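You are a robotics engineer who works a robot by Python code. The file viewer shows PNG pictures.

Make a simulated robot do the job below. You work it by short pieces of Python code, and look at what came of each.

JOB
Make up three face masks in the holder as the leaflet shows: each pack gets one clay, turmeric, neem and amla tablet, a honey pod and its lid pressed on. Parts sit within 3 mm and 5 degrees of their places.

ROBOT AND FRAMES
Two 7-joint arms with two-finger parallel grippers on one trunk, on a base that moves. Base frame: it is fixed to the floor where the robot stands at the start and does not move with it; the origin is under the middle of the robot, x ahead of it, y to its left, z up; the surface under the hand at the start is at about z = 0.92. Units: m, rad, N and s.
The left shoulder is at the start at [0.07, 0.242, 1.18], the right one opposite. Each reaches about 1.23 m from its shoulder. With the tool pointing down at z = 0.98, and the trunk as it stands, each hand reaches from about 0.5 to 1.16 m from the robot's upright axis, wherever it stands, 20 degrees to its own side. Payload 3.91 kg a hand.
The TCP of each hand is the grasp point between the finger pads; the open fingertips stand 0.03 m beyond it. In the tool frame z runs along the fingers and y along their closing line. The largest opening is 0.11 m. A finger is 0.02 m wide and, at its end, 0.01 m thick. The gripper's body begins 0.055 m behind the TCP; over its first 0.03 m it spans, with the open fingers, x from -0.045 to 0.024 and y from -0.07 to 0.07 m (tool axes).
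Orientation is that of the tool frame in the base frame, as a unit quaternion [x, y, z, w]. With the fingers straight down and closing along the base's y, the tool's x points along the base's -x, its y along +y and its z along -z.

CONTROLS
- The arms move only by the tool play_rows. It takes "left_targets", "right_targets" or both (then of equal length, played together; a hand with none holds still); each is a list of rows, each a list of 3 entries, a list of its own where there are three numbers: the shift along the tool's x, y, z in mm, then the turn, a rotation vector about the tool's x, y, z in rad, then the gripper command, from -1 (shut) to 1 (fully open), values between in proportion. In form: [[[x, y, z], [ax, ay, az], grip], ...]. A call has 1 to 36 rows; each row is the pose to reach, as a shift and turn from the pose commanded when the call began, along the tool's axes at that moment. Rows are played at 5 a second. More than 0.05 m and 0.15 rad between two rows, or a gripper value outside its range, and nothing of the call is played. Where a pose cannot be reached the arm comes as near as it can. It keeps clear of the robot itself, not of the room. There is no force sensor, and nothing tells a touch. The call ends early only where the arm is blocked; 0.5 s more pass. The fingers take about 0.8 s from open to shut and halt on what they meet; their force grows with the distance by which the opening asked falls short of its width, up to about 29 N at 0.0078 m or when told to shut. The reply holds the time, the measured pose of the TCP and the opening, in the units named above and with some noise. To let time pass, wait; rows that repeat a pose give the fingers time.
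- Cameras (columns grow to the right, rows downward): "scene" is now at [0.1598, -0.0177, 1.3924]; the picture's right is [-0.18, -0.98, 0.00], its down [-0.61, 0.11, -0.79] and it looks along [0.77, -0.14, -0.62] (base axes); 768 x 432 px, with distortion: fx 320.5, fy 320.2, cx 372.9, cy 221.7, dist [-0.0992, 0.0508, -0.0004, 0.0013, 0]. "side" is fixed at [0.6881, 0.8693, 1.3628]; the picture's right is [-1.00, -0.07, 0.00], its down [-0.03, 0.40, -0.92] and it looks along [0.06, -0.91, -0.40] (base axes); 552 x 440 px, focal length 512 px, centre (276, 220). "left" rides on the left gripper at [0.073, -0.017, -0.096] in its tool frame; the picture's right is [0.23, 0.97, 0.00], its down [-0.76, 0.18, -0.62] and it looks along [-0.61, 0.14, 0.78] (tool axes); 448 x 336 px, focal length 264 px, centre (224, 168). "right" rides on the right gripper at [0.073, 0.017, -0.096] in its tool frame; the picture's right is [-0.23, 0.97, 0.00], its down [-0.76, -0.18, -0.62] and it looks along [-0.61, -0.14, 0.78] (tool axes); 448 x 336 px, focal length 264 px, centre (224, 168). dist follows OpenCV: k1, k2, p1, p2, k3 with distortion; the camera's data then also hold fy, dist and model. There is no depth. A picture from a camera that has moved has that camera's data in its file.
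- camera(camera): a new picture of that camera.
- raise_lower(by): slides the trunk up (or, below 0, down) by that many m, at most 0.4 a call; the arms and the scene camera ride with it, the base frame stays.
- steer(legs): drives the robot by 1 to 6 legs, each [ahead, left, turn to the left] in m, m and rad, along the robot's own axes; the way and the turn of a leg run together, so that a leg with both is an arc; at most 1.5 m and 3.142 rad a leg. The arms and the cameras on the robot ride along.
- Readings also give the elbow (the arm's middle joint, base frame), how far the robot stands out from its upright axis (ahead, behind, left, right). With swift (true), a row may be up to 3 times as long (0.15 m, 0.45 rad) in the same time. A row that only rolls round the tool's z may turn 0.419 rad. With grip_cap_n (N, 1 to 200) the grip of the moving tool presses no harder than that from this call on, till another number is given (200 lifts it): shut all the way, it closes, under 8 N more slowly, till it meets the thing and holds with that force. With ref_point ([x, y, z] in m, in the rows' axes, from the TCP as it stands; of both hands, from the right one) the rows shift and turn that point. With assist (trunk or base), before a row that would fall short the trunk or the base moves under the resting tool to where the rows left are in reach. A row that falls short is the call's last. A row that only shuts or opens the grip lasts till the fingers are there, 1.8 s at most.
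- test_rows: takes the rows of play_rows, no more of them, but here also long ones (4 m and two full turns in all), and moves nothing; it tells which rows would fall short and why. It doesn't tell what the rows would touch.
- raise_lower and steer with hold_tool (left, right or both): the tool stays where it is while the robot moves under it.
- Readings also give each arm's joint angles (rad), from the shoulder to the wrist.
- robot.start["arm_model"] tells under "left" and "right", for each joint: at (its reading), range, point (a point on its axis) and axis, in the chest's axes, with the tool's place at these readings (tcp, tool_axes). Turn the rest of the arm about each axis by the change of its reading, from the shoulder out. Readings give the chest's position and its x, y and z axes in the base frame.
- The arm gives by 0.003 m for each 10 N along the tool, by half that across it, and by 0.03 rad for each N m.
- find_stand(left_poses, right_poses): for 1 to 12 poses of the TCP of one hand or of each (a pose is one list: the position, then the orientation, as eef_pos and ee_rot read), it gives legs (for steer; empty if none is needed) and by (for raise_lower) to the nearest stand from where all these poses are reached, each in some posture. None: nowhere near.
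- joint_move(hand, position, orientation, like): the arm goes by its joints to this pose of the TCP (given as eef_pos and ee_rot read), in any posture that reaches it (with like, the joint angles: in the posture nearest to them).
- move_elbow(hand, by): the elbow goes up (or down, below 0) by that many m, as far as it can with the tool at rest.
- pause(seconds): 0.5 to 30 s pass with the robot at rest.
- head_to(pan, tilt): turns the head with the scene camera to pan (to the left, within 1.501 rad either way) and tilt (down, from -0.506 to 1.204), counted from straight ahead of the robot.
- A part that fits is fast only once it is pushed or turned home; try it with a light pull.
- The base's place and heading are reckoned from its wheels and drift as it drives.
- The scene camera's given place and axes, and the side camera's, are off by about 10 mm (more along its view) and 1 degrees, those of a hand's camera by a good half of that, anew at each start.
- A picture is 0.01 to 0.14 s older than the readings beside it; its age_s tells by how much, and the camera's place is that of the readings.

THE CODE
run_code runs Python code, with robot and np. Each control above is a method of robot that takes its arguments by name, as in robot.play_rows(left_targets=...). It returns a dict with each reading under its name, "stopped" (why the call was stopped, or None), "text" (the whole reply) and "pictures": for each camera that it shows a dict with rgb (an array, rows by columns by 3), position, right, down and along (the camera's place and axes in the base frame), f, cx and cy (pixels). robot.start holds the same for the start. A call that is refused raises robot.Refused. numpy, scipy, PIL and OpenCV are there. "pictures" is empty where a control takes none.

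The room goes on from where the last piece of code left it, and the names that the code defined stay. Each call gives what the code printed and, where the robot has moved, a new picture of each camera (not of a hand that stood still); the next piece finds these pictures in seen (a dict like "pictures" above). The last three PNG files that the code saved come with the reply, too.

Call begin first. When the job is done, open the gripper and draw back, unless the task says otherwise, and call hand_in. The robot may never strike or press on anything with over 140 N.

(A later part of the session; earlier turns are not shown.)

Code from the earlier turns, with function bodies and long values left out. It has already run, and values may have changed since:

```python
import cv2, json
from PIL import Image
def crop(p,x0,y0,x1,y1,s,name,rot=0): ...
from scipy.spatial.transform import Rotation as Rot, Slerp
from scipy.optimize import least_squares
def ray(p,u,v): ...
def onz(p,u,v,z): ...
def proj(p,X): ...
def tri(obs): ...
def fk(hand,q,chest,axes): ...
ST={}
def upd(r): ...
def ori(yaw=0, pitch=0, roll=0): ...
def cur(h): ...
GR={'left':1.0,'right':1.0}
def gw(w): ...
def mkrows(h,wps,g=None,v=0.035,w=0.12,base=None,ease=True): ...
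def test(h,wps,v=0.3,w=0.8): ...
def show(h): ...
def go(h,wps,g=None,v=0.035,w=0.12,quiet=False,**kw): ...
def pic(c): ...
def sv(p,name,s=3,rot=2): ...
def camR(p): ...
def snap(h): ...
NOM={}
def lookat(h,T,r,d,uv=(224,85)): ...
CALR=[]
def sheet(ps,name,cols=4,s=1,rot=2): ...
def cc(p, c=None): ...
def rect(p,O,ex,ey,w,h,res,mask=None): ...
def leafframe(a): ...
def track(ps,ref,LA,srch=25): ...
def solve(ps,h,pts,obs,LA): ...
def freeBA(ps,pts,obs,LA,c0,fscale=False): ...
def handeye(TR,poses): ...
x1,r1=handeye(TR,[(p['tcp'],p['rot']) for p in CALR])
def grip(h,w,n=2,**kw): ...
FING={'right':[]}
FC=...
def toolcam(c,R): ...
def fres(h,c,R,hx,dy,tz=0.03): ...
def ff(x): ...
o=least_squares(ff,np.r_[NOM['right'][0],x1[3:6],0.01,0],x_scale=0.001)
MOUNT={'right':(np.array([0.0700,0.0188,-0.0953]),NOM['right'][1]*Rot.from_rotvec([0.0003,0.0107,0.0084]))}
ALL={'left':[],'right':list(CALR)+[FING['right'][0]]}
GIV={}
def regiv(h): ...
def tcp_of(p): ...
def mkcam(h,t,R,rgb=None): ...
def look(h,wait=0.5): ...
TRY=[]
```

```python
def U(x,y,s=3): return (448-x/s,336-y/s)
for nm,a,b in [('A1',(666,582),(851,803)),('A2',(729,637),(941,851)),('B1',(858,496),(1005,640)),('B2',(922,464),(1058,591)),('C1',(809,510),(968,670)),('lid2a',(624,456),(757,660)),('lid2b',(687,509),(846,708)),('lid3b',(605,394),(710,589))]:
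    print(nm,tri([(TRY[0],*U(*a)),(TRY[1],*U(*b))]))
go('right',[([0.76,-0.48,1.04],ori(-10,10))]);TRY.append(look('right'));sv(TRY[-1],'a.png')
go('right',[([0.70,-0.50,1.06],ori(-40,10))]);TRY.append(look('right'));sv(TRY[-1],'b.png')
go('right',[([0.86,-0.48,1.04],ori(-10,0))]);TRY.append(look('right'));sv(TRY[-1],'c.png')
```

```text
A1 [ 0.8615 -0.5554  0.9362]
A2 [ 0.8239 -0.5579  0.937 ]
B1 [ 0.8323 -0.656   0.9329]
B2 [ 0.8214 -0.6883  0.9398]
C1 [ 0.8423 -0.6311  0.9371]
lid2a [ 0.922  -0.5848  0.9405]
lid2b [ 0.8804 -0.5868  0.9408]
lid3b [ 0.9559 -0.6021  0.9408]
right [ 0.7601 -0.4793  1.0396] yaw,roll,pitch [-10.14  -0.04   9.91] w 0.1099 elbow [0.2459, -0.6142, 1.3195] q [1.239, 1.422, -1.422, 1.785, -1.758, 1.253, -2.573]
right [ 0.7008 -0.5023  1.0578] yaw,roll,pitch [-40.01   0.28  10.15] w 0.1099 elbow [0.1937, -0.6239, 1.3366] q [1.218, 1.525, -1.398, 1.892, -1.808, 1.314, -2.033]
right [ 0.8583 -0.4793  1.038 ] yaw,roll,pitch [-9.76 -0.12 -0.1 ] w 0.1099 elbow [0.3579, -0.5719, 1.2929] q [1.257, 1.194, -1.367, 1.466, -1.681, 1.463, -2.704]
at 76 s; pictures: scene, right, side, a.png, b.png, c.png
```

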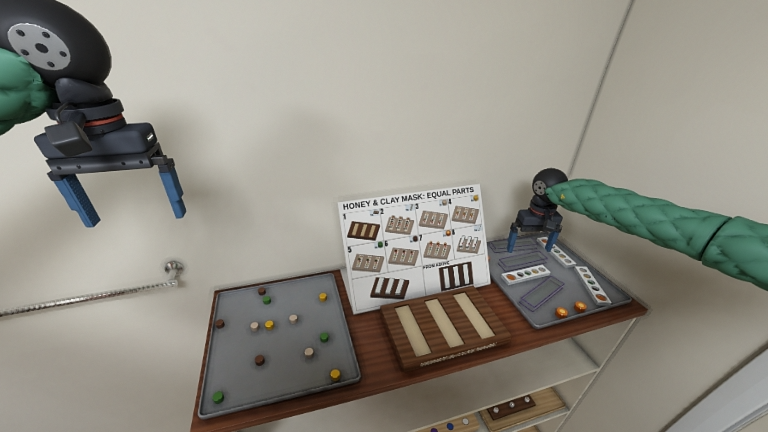

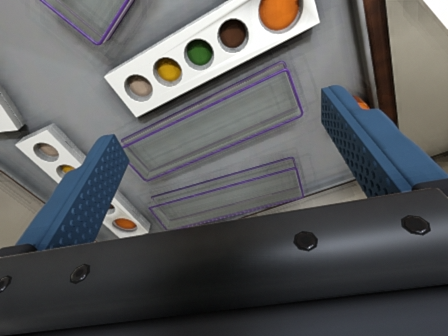

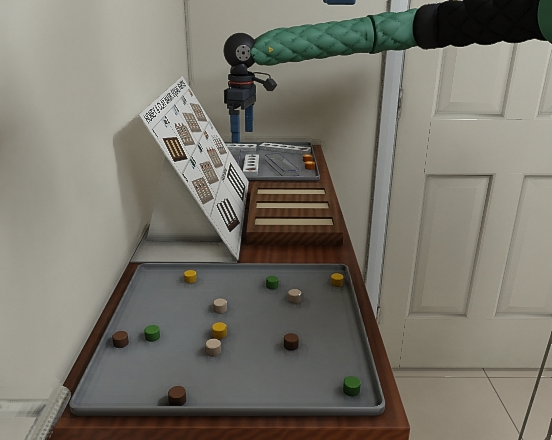

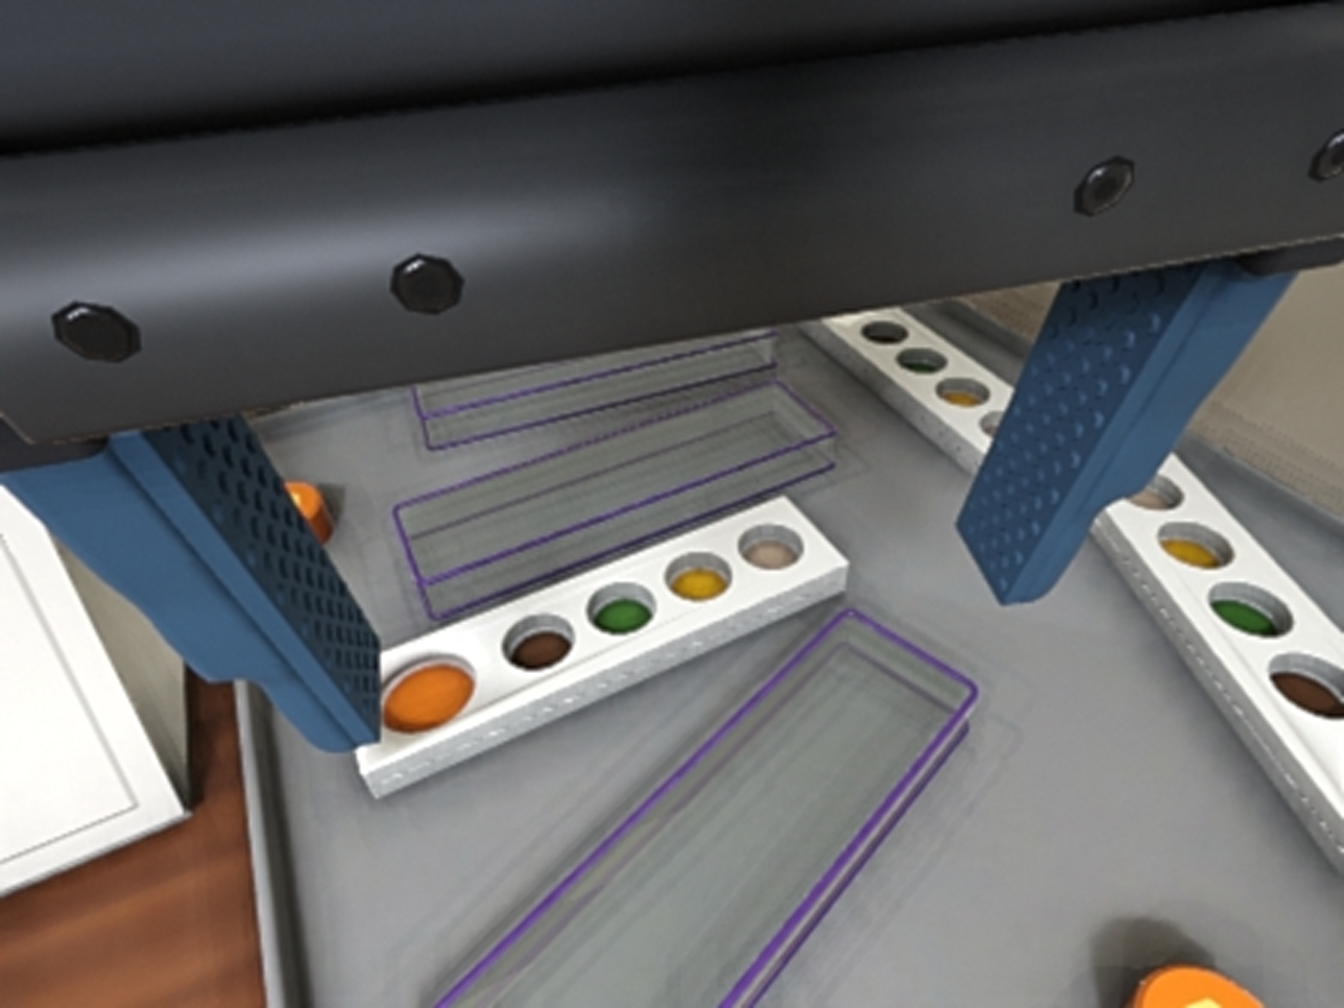

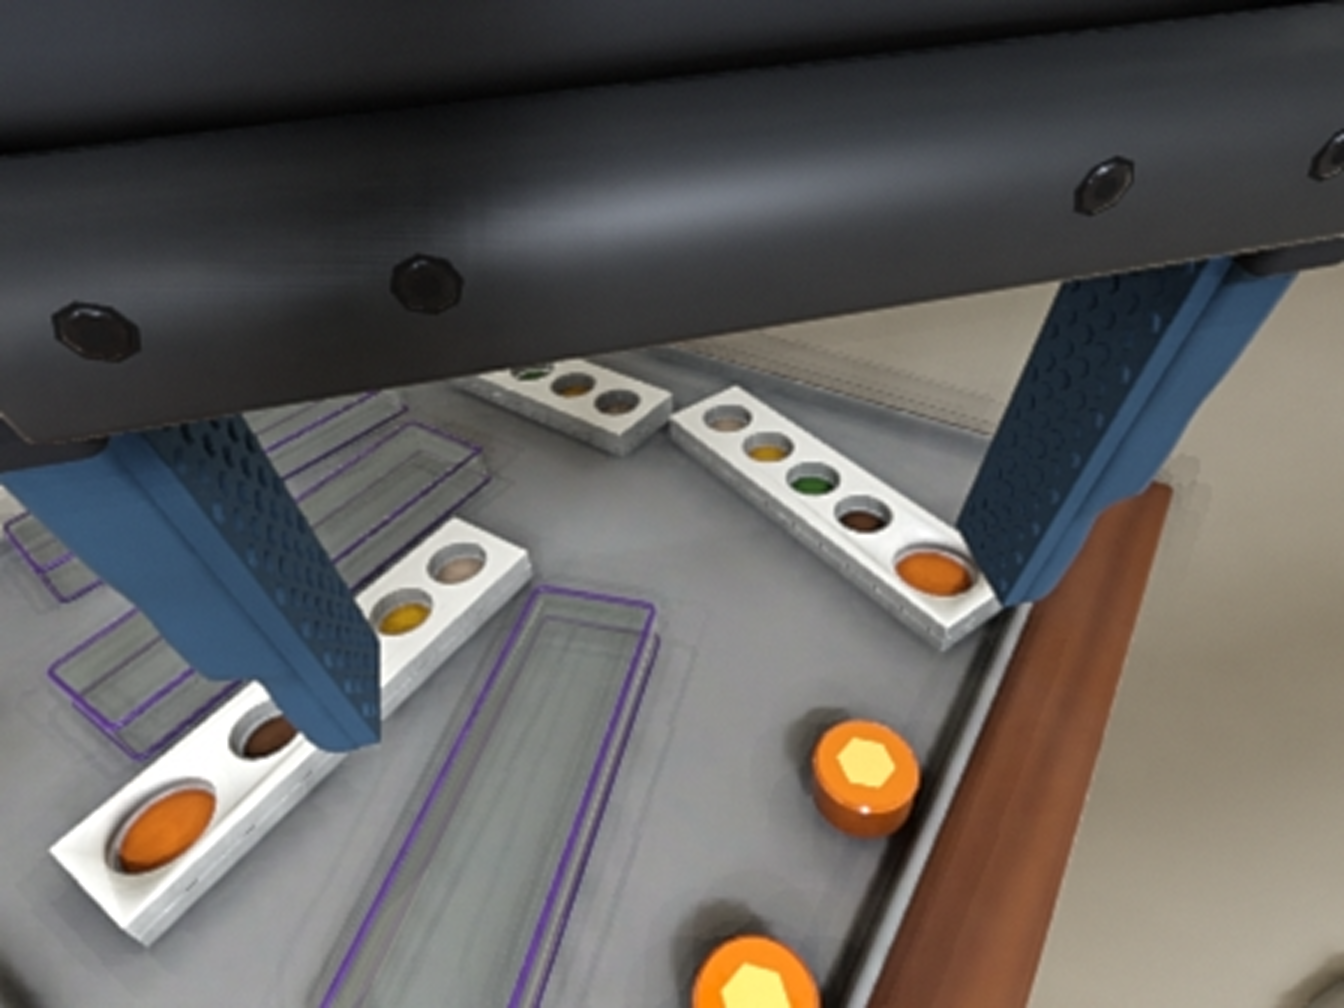

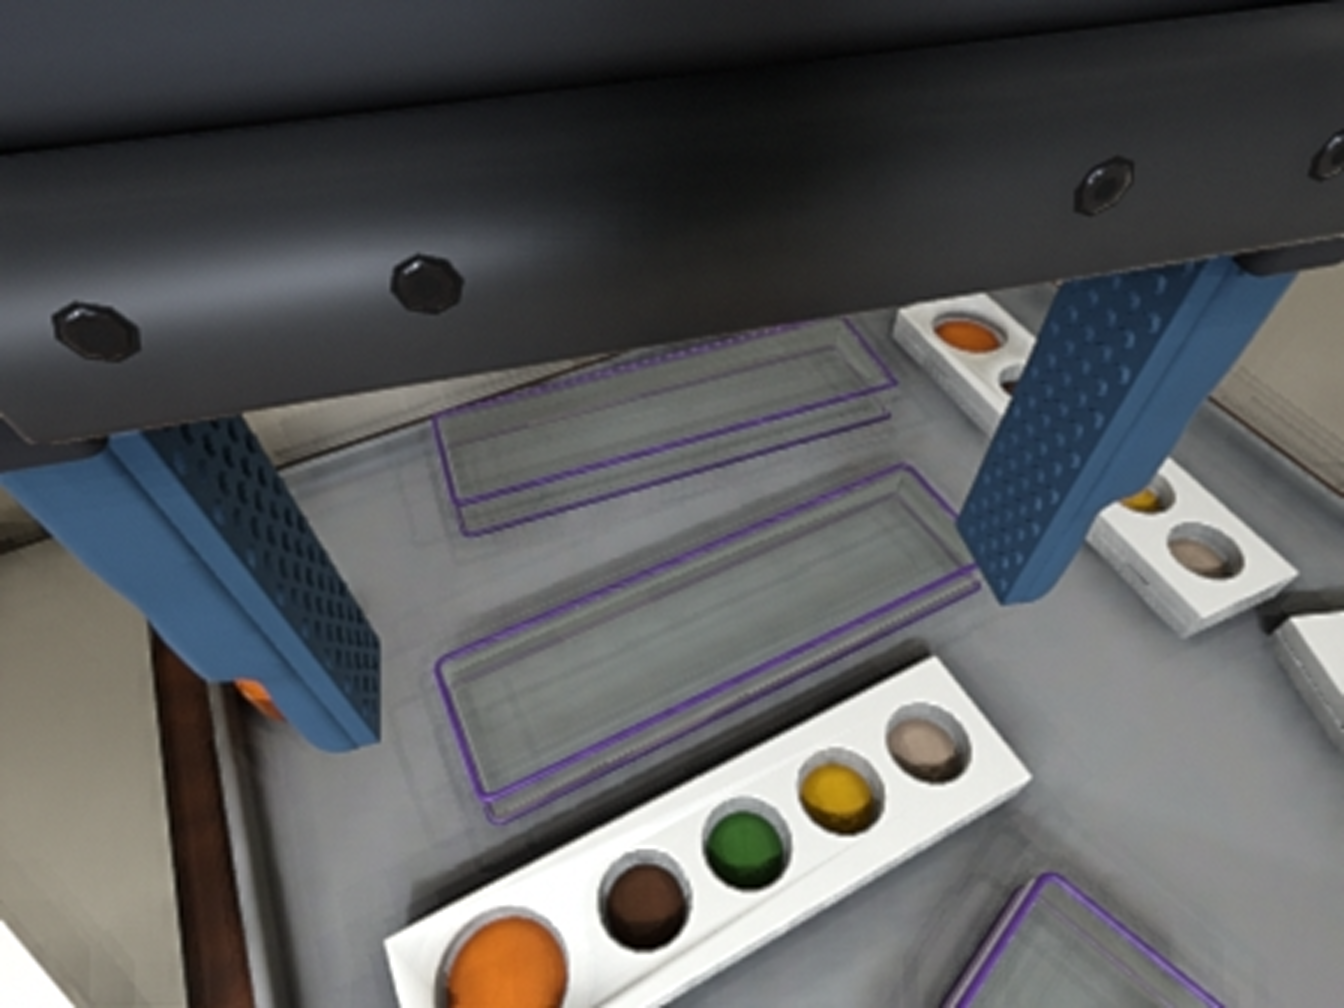

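```python
def T3(ps,d):
    o=[(ps[k],*U(*v)) for k,v in d.items()];X=tri(o)
    return X,max(np.linalg.norm(proj(p,X)[0]-[u,v]) for p,u,v in o)
for nm,d in dict(A1={0:(666,582),1:(851,803),2:(784,496),3:(455,517),4:(933,656)},A2={0:(729,637),1:(941,851),2:(849,563),3:(527,550),4:(1031,778)},
 A3={0:(388,858),3:(51,852),4:(384,941)},A4={0:(452,931),3:(133,926),2:(363,772)},A4b={2:(377,798),3:(147,946)},
 l2a={0:(624,456),1:(757,660),2:(779,381),3:(411,423),4:(906,464)},l2b={0:(687,509),1:(846,708),2:(836,432),3:(482,447)},l2c={2:(395,510),3:(48,672),4:(437,664)},l2d={2:(422,586),3:(116,728),4:(486,802)},l2db={2:(436,619),3:(141,758),4:(495,824)},
 l2bb={2:(835,464),3:(492,477),0:(688,522)},
 l1a={0:(741,688),2:(849,610),3:(538,588),4:(1048,874)},l1b={0:(834,730),2:(977,689),3:(655,603)},
 pod2={0:(983,915),3:(865,762)}).items(): print(nm,*T3(TRY,d))
def top(p,x0,x1,y0,y1,z,res=0.0004,grid=0.02):
    im,mk=rect(p,np.array([x1,y1,z]),np.array([0,-1.,0]),np.array([-1.,0,0]),y1-y0,x1-x0,res)
    im=im.copy();im[mk==0]=0
    if grid:
        for x in np.arange(np.ceil(x0/grid)*grid,x1,grid):
            r=int(round((x1-x)/res));cv2.line(im,(0,r),(12,r),(255,0,0),1);cv2.putText(im,'%.2f'%x,(14,r+4),0,0.4,(255,0,0),1)
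        for y in np.arange(np.ceil(y0/grid)*grid,y1,grid):
            c=int(round((y1-y)/res));cv2.line(im,(c,0),(c,12),(255,0,0),1);cv2.putText(im,'%.2f'%y,(c-18,24),0,0.4,(255,0,0),1)
    return im
Image.fromarray(np.hstack([top(TRY[i],0.65,1.08,-0.76,-0.34,0.937,0.0005) for i in (0,1)])).save('a.png')
```

```text
A1 [ 0.8613 -0.5556  0.9355] 1.314777193685008
A2 [ 0.8234 -0.5581  0.9362] 1.8381670564243786
A3 [ 0.8501 -0.4018  0.9348] 1.1511116388112475
A4 [ 0.8144 -0.4051  0.9332] 3.005163377340423
A4b [ 0.8101 -0.4055  0.9272] 0.5846667260616952
l2a [ 0.922  -0.5853  0.9395] 0.7717274002768233
l2b [ 0.8801 -0.5876  0.941 ] 1.4822029418037954
l2c [ 0.9088 -0.428   0.9414] 0.3853488121965034
l2d [ 0.8676 -0.431   0.942 ] 0.8893670517873906
l2db [ 0.8677 -0.4307  0.9259] 0.7705933651972647
l2bb [ 0.8808 -0.5898  0.9238] 0.9568229821011663
l1a [ 0.8033 -0.5447  0.9409] 1.7540589984859025
l1b [ 0.766  -0.5611  0.9409] 1.43541588113397
pod2 [ 0.6837 -0.5512  0.938 ] 0.820195410199175
at 76 s; pictures: a.png
```

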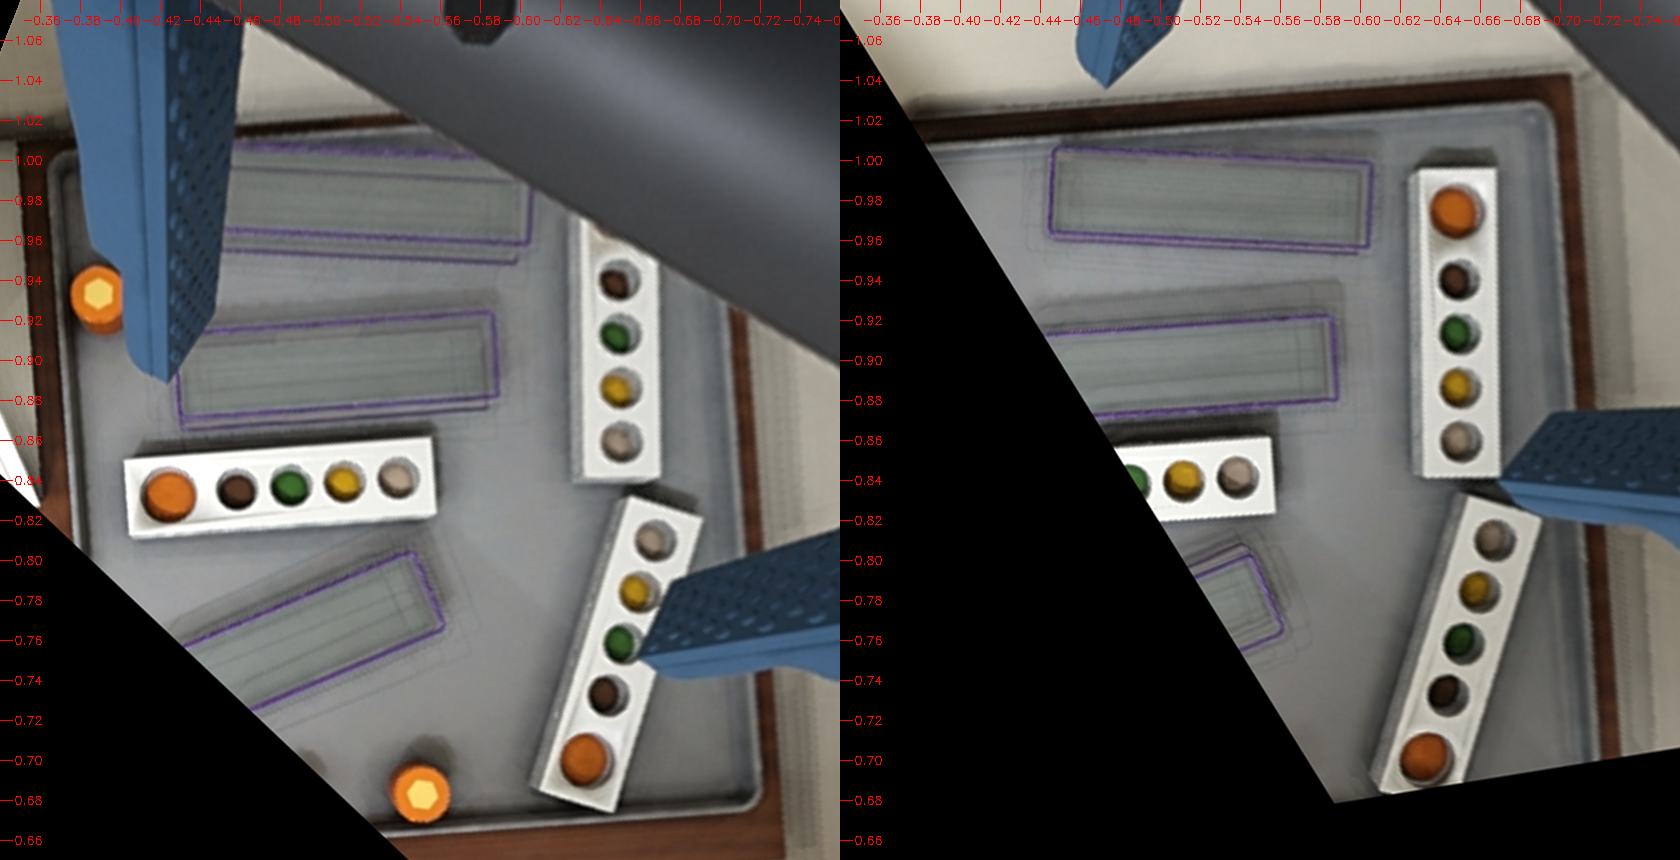

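```python
from scipy.ndimage import map_coordinates
BODY={'right':[(0,246),(380,195),(440,182),(448,182),(448,336),(0,336)],'left':[(0,205),(25,193),(448,246),(448,336),(0,336)]}
def gmask(p):
    h=p['hand'];m=np.full((336,448),255,np.uint8);cv2.fillPoly(m,[np.array(BODY[h])],0)
    tc=toolcam(*MOUNT[h]);w=p['w']
    for sg in(-1,1):
        for (z0,z1,th) in((0.008,0.0305,0.0115),(-0.04,0.012,0.016)):
            X=np.array([[x,sg*y,z] for x in(-0.0105,0.0105) for y in(w/2-0.0005,w/2+th) for z in(z0,z1)])
            cv2.fillConvexPoly(m,cv2.convexHull(np.round(proj(tc,X)-0.5).astype(np.int32)),0)
    return cv2.erode(m,np.ones((3,3)))
def seg(a,b,n,pol=1,tag=0):
    a=np.array(a,float);b=np.array(b,float);s=(np.arange(n)+0.5)/n*0.94+0.03
    d=(b-a)/np.linalg.norm(b-a)
    return np.c_[a+(b-a)*s[:,None],np.tile(d,(n,1)),np.full(n,pol),np.full(n,tag)]
def rectm(L,Wd,z,pol=1,cx=0,cy=0,nl=24,nw=12,tag=0):
    c=[(cx+L/2,cy-Wd/2,z),(cx+L/2,cy+Wd/2,z),(cx-L/2,cy+Wd/2,z),(cx-L/2,cy-Wd/2,z)]
    return np.vstack([seg(c[i],c[(i+1)%4],nw if i%2==0 else nl,pol,tag) for i in range(4)])
def circm(cx,cy,r,z,pol=1,n=24,tag=0):
    a=np.arange(n)*2*np.pi/n
    return np.c_[cx+r*np.cos(a),cy+r*np.sin(a),np.full(n,z),-np.sin(a),np.cos(a),np.zeros(n),np.full(n,pol),np.full(n,tag)]
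def place(M,t,R):
    M=M.copy();M[:,:3]=R.apply(M[:,:3])+t;M[:,3:6]=R.apply(M[:,3:6]);return M
Rz=lambda d:Rot.from_euler('z',d,degrees=True)
def gray(p): return p['rgb'].astype(np.float32).mean(2)
def measure(p,M,srch,chan=gray,thr=6,mask=None):
    # outlines run counter-clockwise seen from above; pol +1: inside brighter, -1: inside darker, 0: any, 2: ridge
    g=chan(p);mk=gmask(p) if 'hand' in p else np.full(g.shape,255,np.uint8)
    if mask is not None: mk=mk&mask
    uv=proj(p,M[:,:3]);t=proj(p,M[:,:3]+M[:,3:6]*1e-4)-uv;t/=np.linalg.norm(t,axis=1)[:,None]
    n=np.c_[-t[:,1],t[:,0]]  # outward
    s=np.arange(-srch-1,srch+1.01,0.25)
    prof=0;ok=np.ones(len(M),bool)
    for k in(-0.7,0,0.7):
        q=uv[:,None]+n[:,None]*s[None,:,None]+k*t[:,None]-0.5
        prof=prof+map_coordinates(g,[q[...,1],q[...,0]],order=3,mode='nearest')/3
    q=uv[:,None]+n[:,None]*np.array([-2,0,2])[None,:,None]-0.5
    ok=(map_coordinates(mk,[q[...,1],q[...,0]],order=0,cval=0)>0).all(1)&((M[:,:3]-p['position'])@p['along']>0.02)
    gr=prof[:,:-4]-prof[:,4:];ss=s[2:-2]
    pol=M[:,6:7]
    sc=np.where(pol==0,abs(gr),gr*pol)
    sc=np.where(pol==2,prof[:,2:-2]-np.median(prof,axis=1)[:,None],sc)
    pk=np.zeros_like(sc,bool);pk[:,1:-1]=(sc[:,1:-1]>=sc[:,:-2])&(sc[:,1:-1]>sc[:,2:])
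    v=np.where(pk,sc*np.exp(-0.5*(ss/(srch*0.8))**2),0)
    i=np.clip(v.argmax(1),1,len(ss)-2);a=np.arange(len(M))
    ok&=(v[a,i]>0)&(sc[a,i]>thr)
    den=sc[a,i-1]-2*sc[a,i]+sc[a,i+1];d=ss[i]+0.25*0.5*(sc[a,i-1]-sc[a,i+1])/np.where(abs(den)<1e-6,-1,den)
    return ok,uv+n*d[:,None],n
def edgefit(ps,fn,x0,sig,sched=(6,3,2,1.5),chan=gray,thr=6,verbose=True,masks=None,name=None,zoom=3):
    x0=np.array(x0,float);sig=np.array(sig,float);x=x0.copy();fr=sig>0
    def full(y): z=x0.copy();z[fr]=y*sig[fr]+x0[fr];return z
    y=np.zeros(fr.sum())
    for sr in sched:
        ms=[measure(p,fn(x,i),sr,chan,thr,None if masks is None else masks[i]) for i,p in enumerate(ps)]
        def f(y):
            z=full(y)
            return np.concatenate([(((proj(p,fn(z,i)[:,:3])-m[1])*m[2]).sum(1))[m[0]] for i,(p,m) in enumerate(zip(ps,ms))]+[y*0.3])
        o=least_squares(f,y,loss='cauchy',f_scale=max(0.3,sr/5));y=o.x;x=full(y)
    r=o.fun[:-len(y)]
    if verbose: print('n',len(r),'med|r| %.2f'%np.median(abs(r)),'inl',int((abs(r)<0.6).sum()))
    if name:
        ims=[]
        for i,(p,m) in enumerate(zip(ps,ms)):
            im=cv2.resize(p['rgb'][:260],None,fx=zoom,fy=zoom,interpolation=cv2.INTER_CUBIC)
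            for k,(u,v) in enumerate(proj(p,fn(x,i)[:,:3])):
                if abs(u)<2000 and abs(v)<2000: cv2.circle(im,(int(u*zoom),int(v*zoom)),1,(255,0,0) if m[0][k] else (0,255,255),-1)
            ims.append(im)
        sheet(ims,name,cols=1 if len(ims)<3 else 2,rot=2)
    return x
def packm(L=0.154,Wd=0.038,xs=(-0.059,-0.032,-0.005,0.022,0.056),r=0.0105,rh=0.0145):
    return np.vstack([rectm(L,Wd,0,1)]+[circm(x,0,r if i<4 else rh,0,-1,tag=i+1) for i,x in enumerate(xs)])
# joint fit: shape, poses, per-view offsets
init=np.array([[0.837,-0.480,94],[0.755,-0.649,162.3],[0.919,-0.649,1]])
def fn(x,i):
    M=packm(x[0],x[1],x[2:7],x[7],x[8])
    return np.vstack([place(M,np.r_[x[10+3*k:12+3*k],x[9]]+x[19+3*i:22+3*i],Rz(x[12+3*k])) for k in range(3)])
x0=np.r_[0.154,0.038,-0.059,-0.032,-0.005,0.022,0.056,0.0105,0.0145,0.9355,init.ravel(),np.zeros(15)]
sg=np.r_[[0.003]*10,[0.003,0.003,2]*3,[0.00015]*15]
x=edgefit(TRY,fn,x0,sg,sched=(4,3,2,1.5),name='a.png',zoom=2)
print(x[:10],x[10:19].reshape(3,3),x[19:].reshape(-1,3)*1000,sep='\n')
XP=x
```

```text
n 1888 med|r| 0.09 inl 1848
[ 0.1548  0.0384 -0.0597 -0.0326 -0.0055  0.0216  0.0561  0.0106  0.0144  0.9356]
[[  0.8369  -0.4798  94.1105]
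 [  0.7524  -0.6511 162.9832]
 [  0.9188  -0.6507   0.773 ]]
[[ 0.4653 -0.1087 -0.0124]
 [-0.0287  0.3122  0.0828]
 [ 0.1126  0.0421  0.6047]
 [-0.0813 -0.9674 -0.0551]
 [-0.7244 -0.0099 -0.5622]]
at 76 s; pictures: a.png
```

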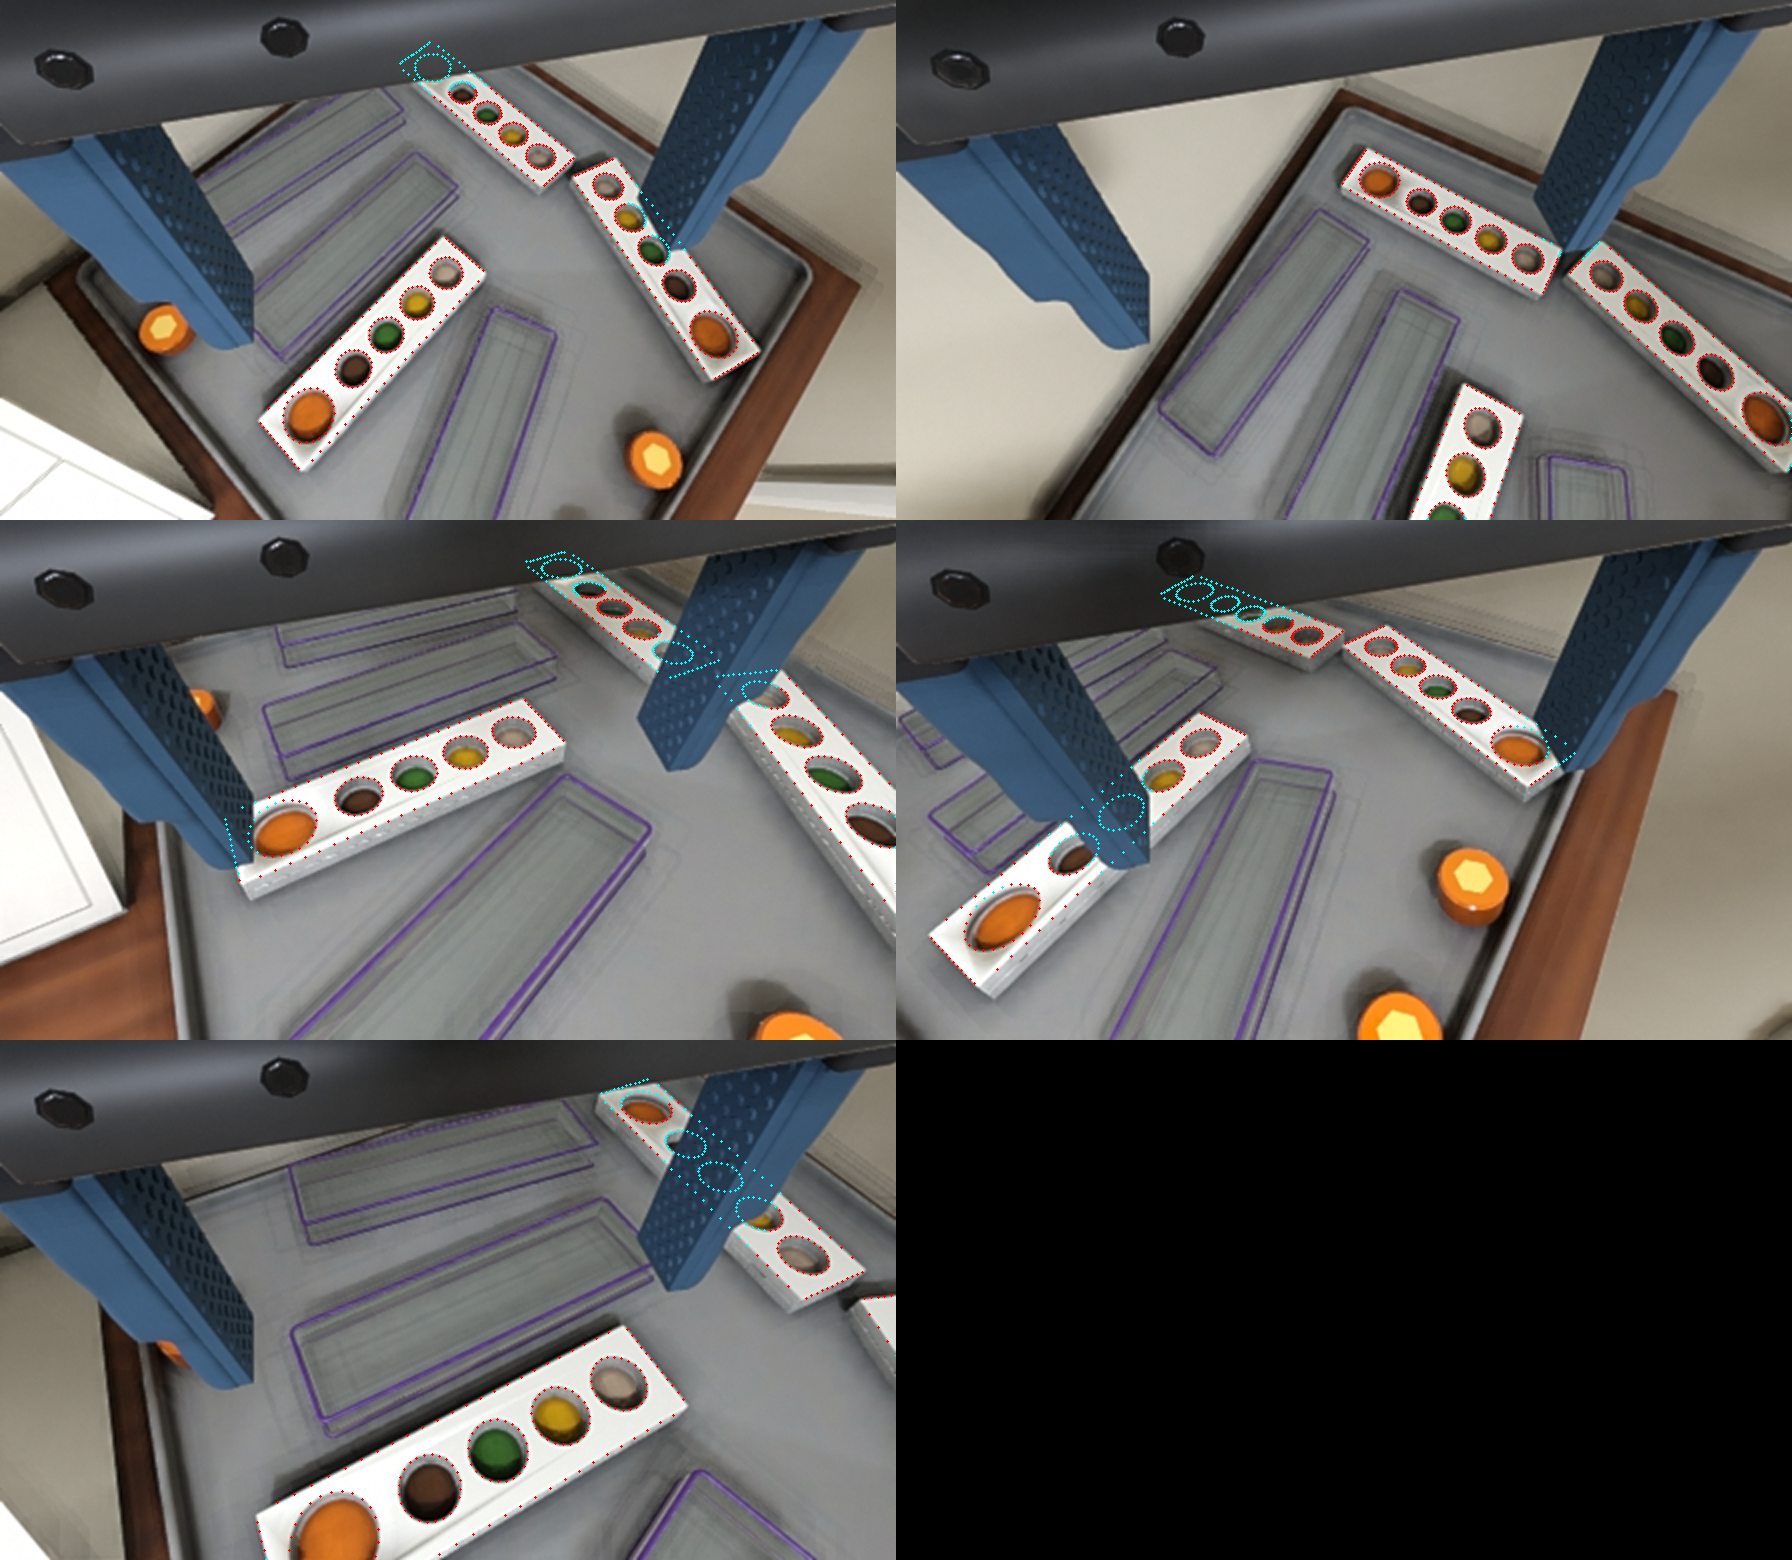

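```python
HV=[]
go('right',[([0.78,-0.46,1.12],ori(-10,0)),([0.72,-0.30,1.12],ori(0,-5)),([0.68,-0.15,1.10],ori(4,-8))]);HV.append(look('right'))
go('right',[([0.62,-0.15,1.06],ori(4,15))]);HV.append(look('right'))
go('right',[([0.70,-0.13,1.08],ori(-86,0))]);HV.append(look('right'))
go('right',[([0.70,-0.15,1.08],ori(-176,0))]);HV.append(look('right'))
sheet(HV,'a.png',cols=2,s=2)
```

```text
right [ 0.6815 -0.1501  1.1048] yaw,roll,pitch [ 3.77  0.26 -8.02] w 0.1099 elbow [0.4022, -0.5532, 1.2904] q [1.285, 1.107, -1.358, 2.128, -1.592, 1.676, -2.192]
right [ 0.6205 -0.1478  1.0579] yaw,roll,pitch [ 3.81 -0.04 15.17] w 0.1099 elbow [0.3204, -0.5893, 1.2837] q [1.152, 1.26, -1.391, 2.396, -2.059, 1.388, -2.046]
right [ 0.6987 -0.1303  1.0785] yaw,roll,pitch [-85.87  -0.17   0.16] w 0.1099 elbow [0.4071, -0.5407, 1.254] q [1.18, 1.072, -1.276, 2.145, -1.758, 1.627, -0.599]
right [ 0.7016 -0.1481  1.0804] yaw,roll,pitch [-175.99    0.13   -0.34] w 0.1099 elbow [0.3909, -0.5488, 1.2446] q [1.108, 1.093, -1.196, 2.136, -1.778, 1.641, 0.93]
at 89 s; pictures: scene, right, side, a.png
```

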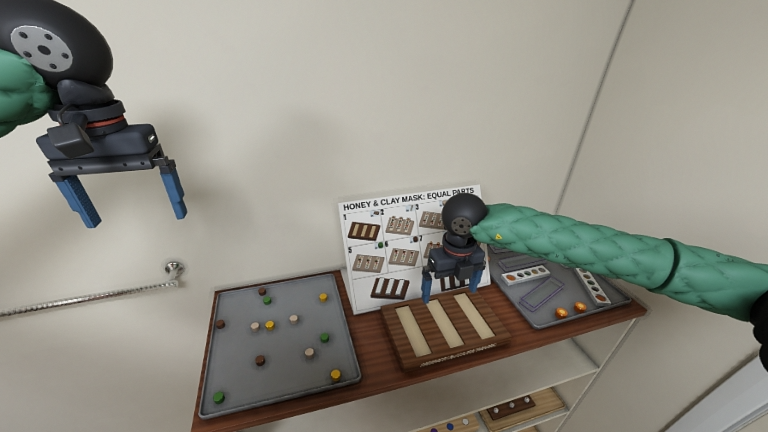

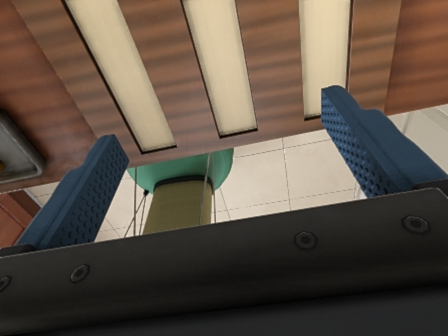

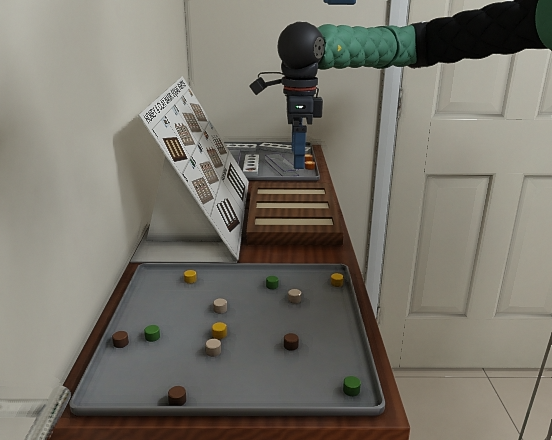

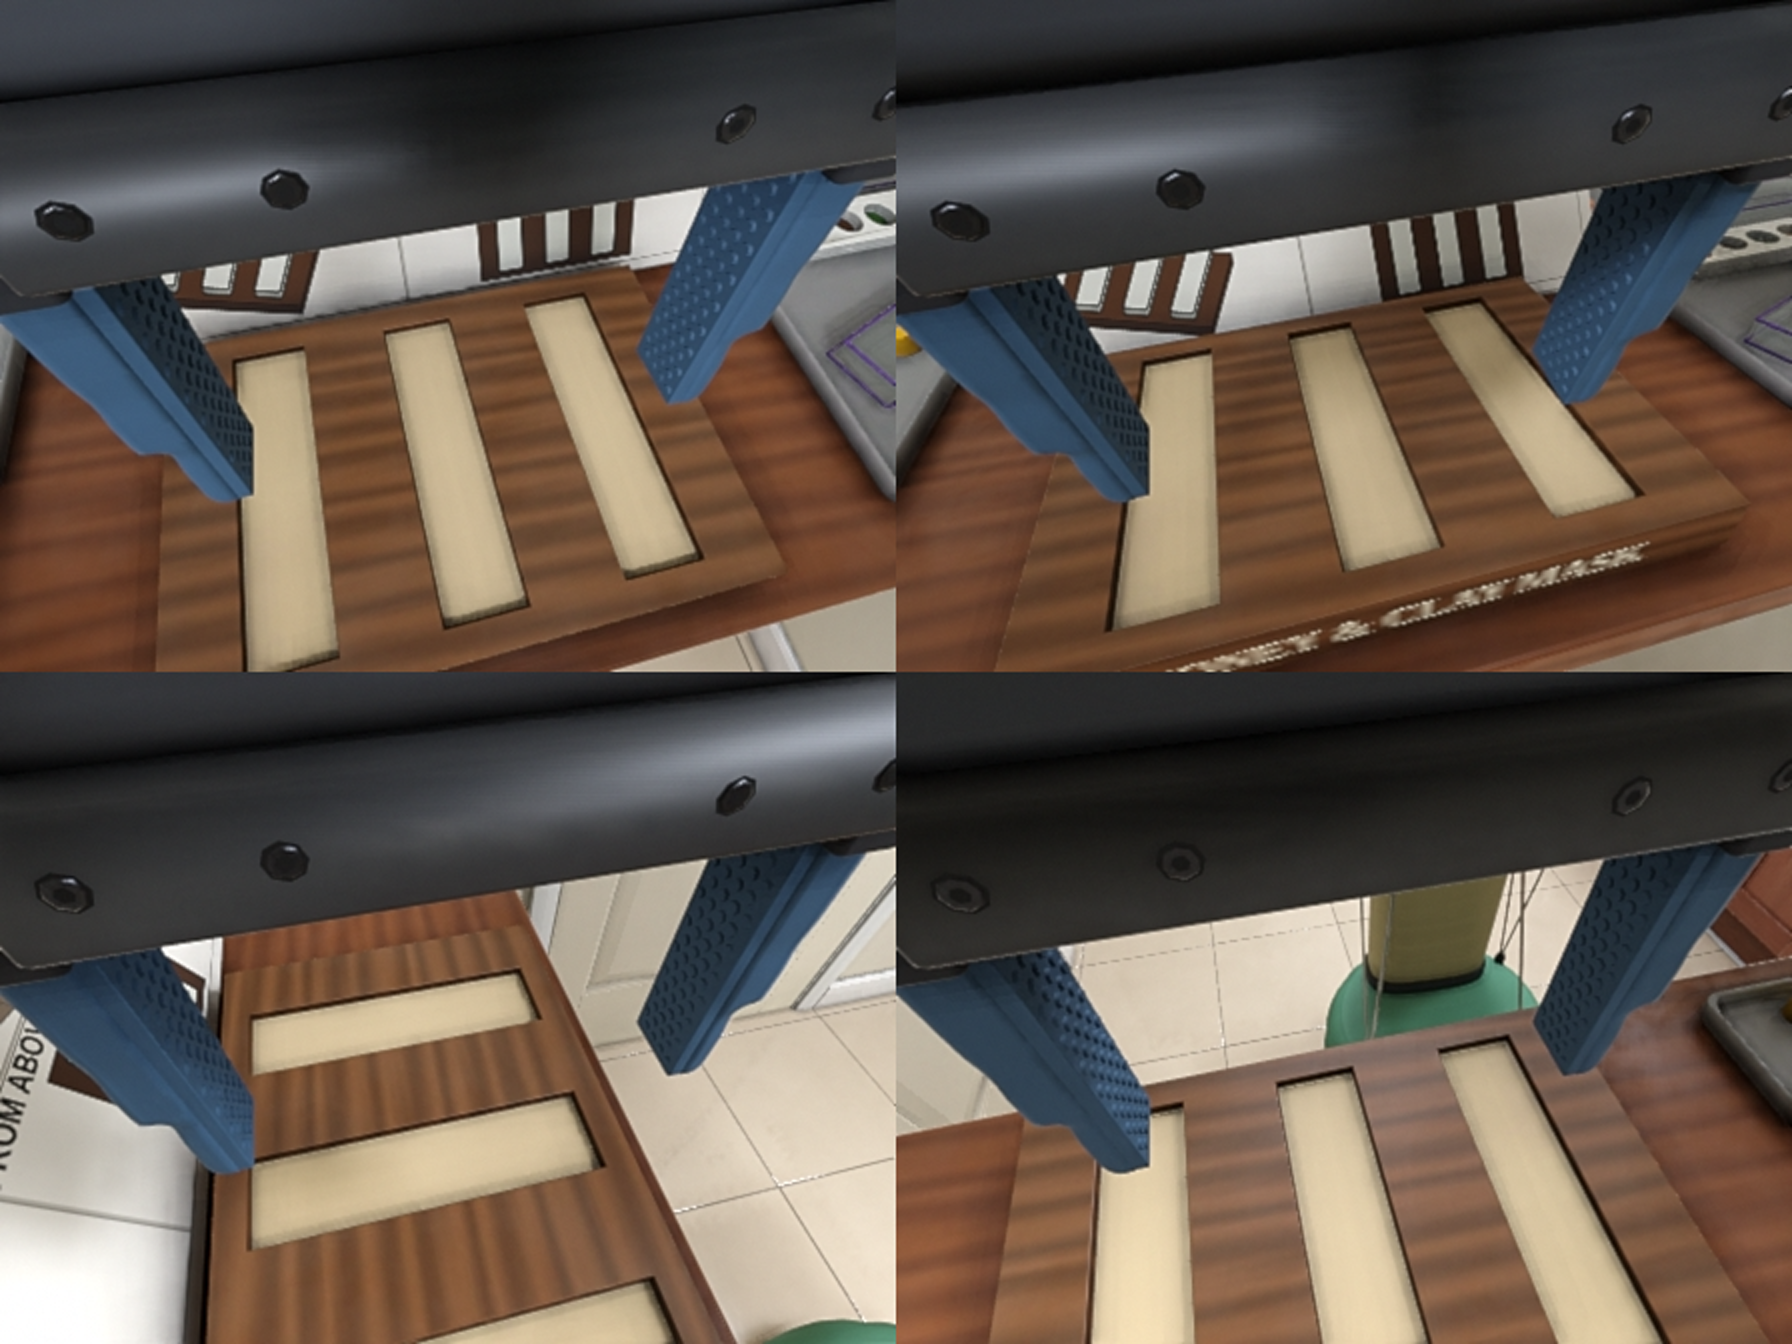

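```python
def U2(x,y): return U(x%896,y%672,2)
print(tri([(HV[0],*U2(384,332)),(HV[1],*U2(1289,334))]),tri([(HV[0],*U2(528,604)),(HV[1],*U2(1443,546)),(HV[2],*U2(571,1092)),(HV[3],*U2(1277,1083))]),tri([(HV[0],*U2(443,628)),(HV[1],*U2(1344,572)),(HV[2],*U2(606,1166)),(HV[3],*U2(1353,1067))]),tri([(HV[0],*U2(703,558)),(HV[1],*U2(1644,494)),(HV[2],*U2(518,968))]))
def slotm(cam,t,R,L,Wd,dep,offs):
    M=np.vstack([rectm(L,Wd,0,1,0,o,nl=30,nw=12) for o in offs]);M=place(M,t,R)
    nrm=np.cross(M[:,3:6],[0,0,1.]) # outward
    v=cam['position']-M[:,:3];vis=-(v*nrm).sum(1)/v[:,2]
    T=M.copy();T[vis>0,6]=-1;T[(vis>0)&(vis<0.2),:3]+=10
    B=M.copy();B[:,2]-=dep;B[vis<0.2,:3]+=10
    return np.vstack([T,B])
```

```text
[ 0.7864 -0.1286  0.9473] [ 0.6351 -0.1774  0.9492] [ 0.6318 -0.139   0.9496] [ 0.6412 -0.2618  0.9492]
at 89 s; pictures: none, as the robot has not moved
```

```python
def fn(x,i):
    return slotm(HV[i],x[:3]+x[8+3*i:11+3*i],Rz(x[3]),x[4],x[5],x[6],[x[7],0,-x[7]])
x0=np.r_[0.711,-0.153,0.949,4.2,0.156,0.039,0.004,0.085,np.zeros(12)]
x=edgefit(HV,fn,x0,np.r_[[0.003]*3,2,[0.003]*4,[0.00015]*12],sched=(5,3,2,1.5),name='a.png',zoom=2)
print(x[:8],x[8:].reshape(-1,3)*1000,sep='\n');XH=x
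```

```text
n 1072 med|r| 0.16 inl 981
[ 0.7098 -0.1534  0.9488  4.1003  0.1538  0.0393  0.0051  0.0842]
[[ 1.2578 -0.0131  0.3718]
 [ 0.0026  0.88   -0.3224]
 [-0.3434 -0.0521  0.7442]
 [ 0.0338  0.6349 -0.025 ]]
at 89 s; pictures: a.png
```

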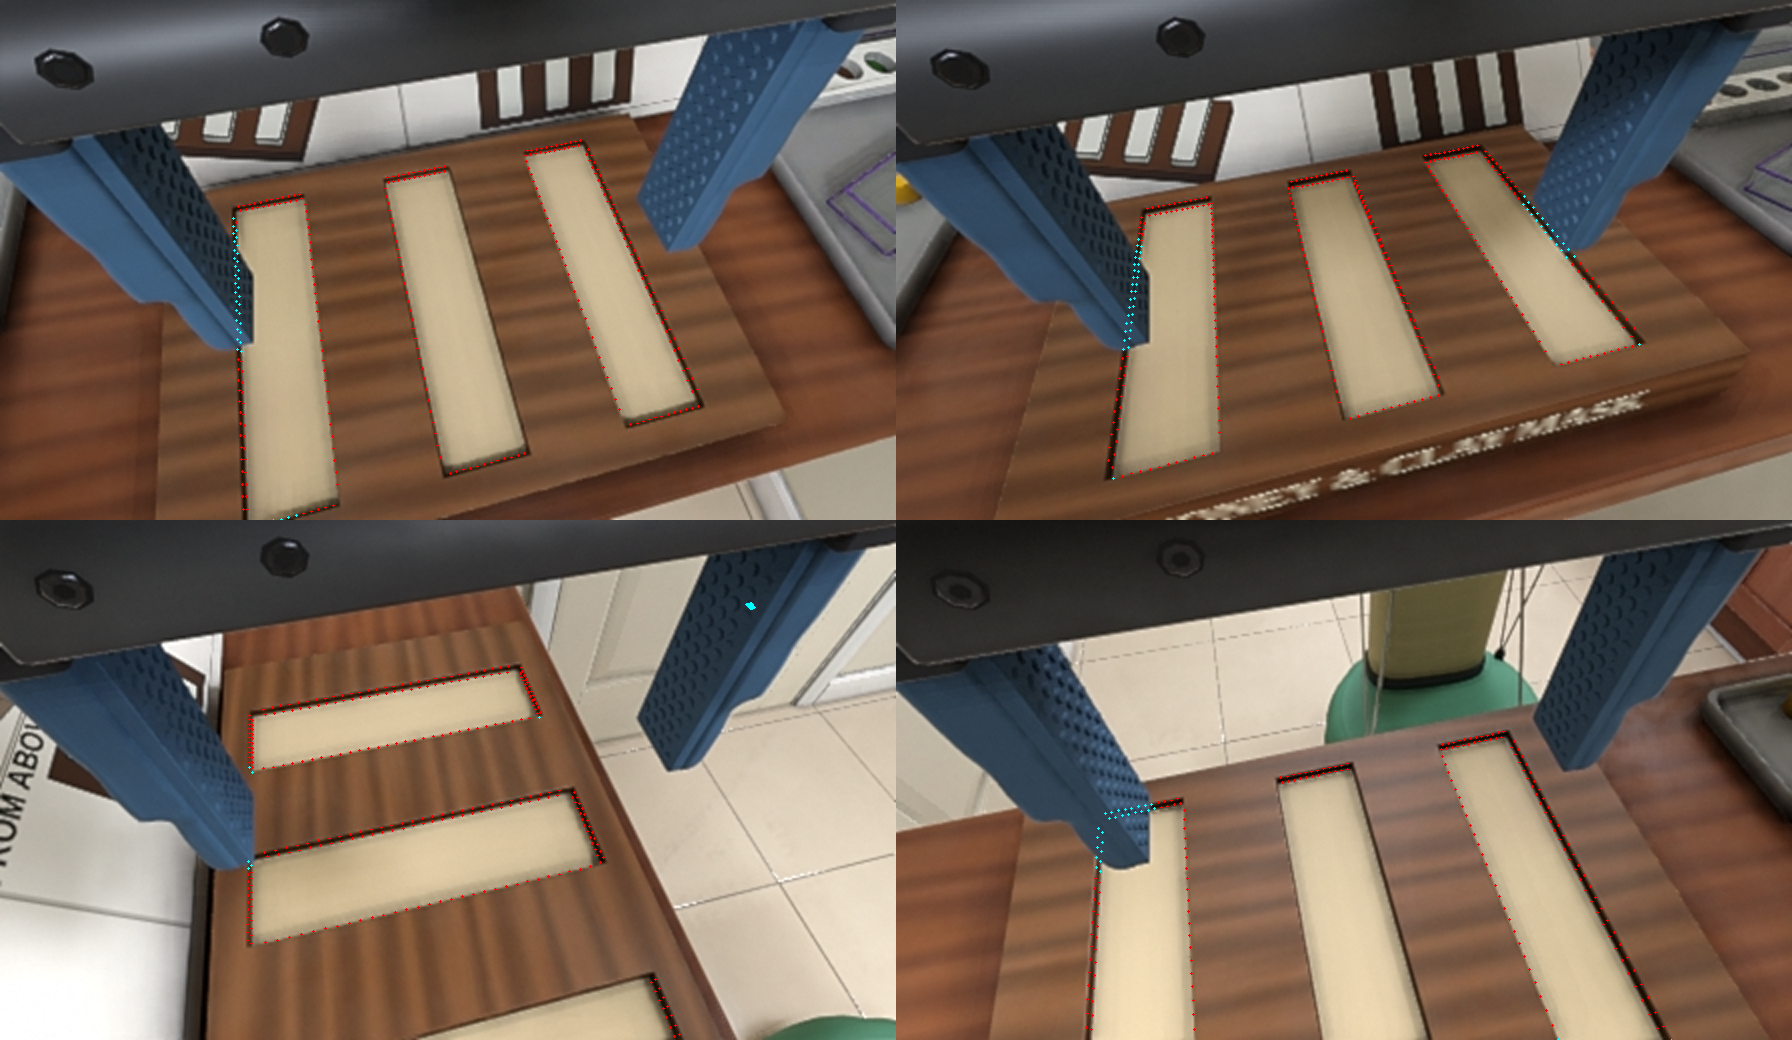

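```python
def edgefit(ps,fn,x0,sig,sched=(6,3,2,1.5),chan=gray,thr=6,verbose=True,masks=None,name=None,zoom=3,pw=0.3):
    x0=np.array(x0,float);sig=np.array(sig,float);x=x0.copy();fr=sig>0
    def full(y): z=x0.copy();z[fr]=y*sig[fr]+x0[fr];return z
    y=np.zeros(fr.sum())
    for sr in sched:
        ms=[measure(p,fn(x,i),sr,chan,thr,None if masks is None else masks[i]) for i,p in enumerate(ps)]
        c=max(0.3,sr/5)
        def raw(y):
            z=full(y)
            return np.concatenate([(((proj(p,fn(z,i)[:,:3])-m[1])*m[2]).sum(1))[m[0]] for i,(p,m) in enumerate(zip(ps,ms))])
        for it in range(5):
            r=raw(y);wt=1/np.sqrt(1+(r/(c*(3 if it==0 else 1)))**2);wt[abs(r)>30]=0
            J=np.stack([(raw(y+1e-3*e)-r)/1e-3 for e in np.eye(len(y))],1);J[abs(J).max(1)>1e3]=0
            y=y-np.linalg.solve((J*wt[:,None]**2).T@J+pw**2*np.eye(len(y)),(J*wt[:,None]**2).T@r+pw**2*y)
        x=full(y)
    r=raw(y)
    if verbose: print('n',len(r),'med|r| %.2f'%np.median(abs(r)),'inl',int((abs(r)<0.6).sum()))
    edgefit.q=(len(r),float(np.median(abs(r))),int((abs(r)<0.6).sum()))
    if name:
        ims=[]
        for i,(p,m) in enumerate(zip(ps,ms)):
            im=cv2.resize(p['rgb'][:260],None,fx=zoom,fy=zoom,interpolation=cv2.INTER_CUBIC)
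            for k,(u,v) in enumerate(proj(p,fn(x,i)[:,:3])):
                if abs(u)<2000 and abs(v)<2000: cv2.circle(im,(int(u*zoom),int(v*zoom)),1,(255,0,0) if m[0][k] else (0,255,255),-1)
            ims.append(im)
        sheet(ims,name,cols=1 if len(ims)<3 else 2,rot=2)
    return x
def jit(M,p,d):
    M=M.copy();R=Rot.from_rotvec(d[3:6]);M[:,:3]=R.apply(M[:,:3]-p['t'])+p['t']+d[:3];return M
JS=[0.0005]*3+[0.001]*3
def fn(x,i):
    return jit(slotm(HV[i],x[:3],Rz(x[3]),x[4],x[5],x[6],[x[7],0,-x[7]]),HV[i],x[8+6*i:14+6*i])
x=edgefit(HV,fn,np.r_[XH[:8],np.zeros(24)],np.r_[[0.005]*3,2,[0.005]*4,JS*4],sched=(2,1.5,1.5),pw=1)
print(x[:8],x[8:].reshape(-1,6)*1000,sep='\n');XH=x
def fn(x,i):
    M=packm(x[0],x[1],x[2:7],x[7],x[8])
    return jit(np.vstack([place(M,np.r_[x[10+3*k:12+3*k],x[9]],Rz(x[12+3*k])) for k in range(3)]),TRY[i],x[19+6*i:25+6*i])
x=edgefit(TRY,fn,np.r_[XP[:19],np.zeros(30)],np.r_[[0.005]*10,[0.005,0.005,2]*3,JS*5],sched=(2,1.5),pw=1)
print(x[:10],x[10:19].reshape(3,3),x[19:].reshape(-1,6)*1000,sep='\n');XP=x
crop(HV[0],70,0,270,200,7,'a.png',2)
```

```text
n 1071 med|r| 0.15 inl 985
[ 0.71   -0.1531  0.9492  4.101   0.1537  0.0392  0.005   0.0841]
[[ 0.7764 -0.2968  0.2687 -0.2745 -0.41   -0.1548]
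 [-0.3701  0.4565 -0.515   0.2473 -0.1728  0.1167]
 [-0.4154 -0.348   0.3761 -0.3401  0.3434  0.1086]
 [ 0.011   0.1922 -0.1246  0.2501 -0.0245  0.0154]]
n 1890 med|r| 0.09 inl 1847
[ 0.1545  0.0384 -0.0596 -0.0325 -0.0055  0.0216  0.0561  0.0106  0.0143  0.9359]
[[  0.8368  -0.4799  94.1254]
 [  0.7524  -0.651  162.9852]
 [  0.9185  -0.6506   0.7668]]
[[ 0.4021  0.0318  0.0669  0.0027 -0.4595  0.1915]
 [ 0.1385  0.3162  0.0709  0.2692 -0.0592  0.1396]
 [ 0.1545  0.1447  0.4249 -0.1054 -0.0872 -0.0405]
 [-0.1163 -0.6373 -0.0511 -0.2076  0.2147 -0.4363]
 [-0.5841  0.1451 -0.5082  0.2021  0.2419 -0.3246]]
at 89 s; pictures: a.png
```

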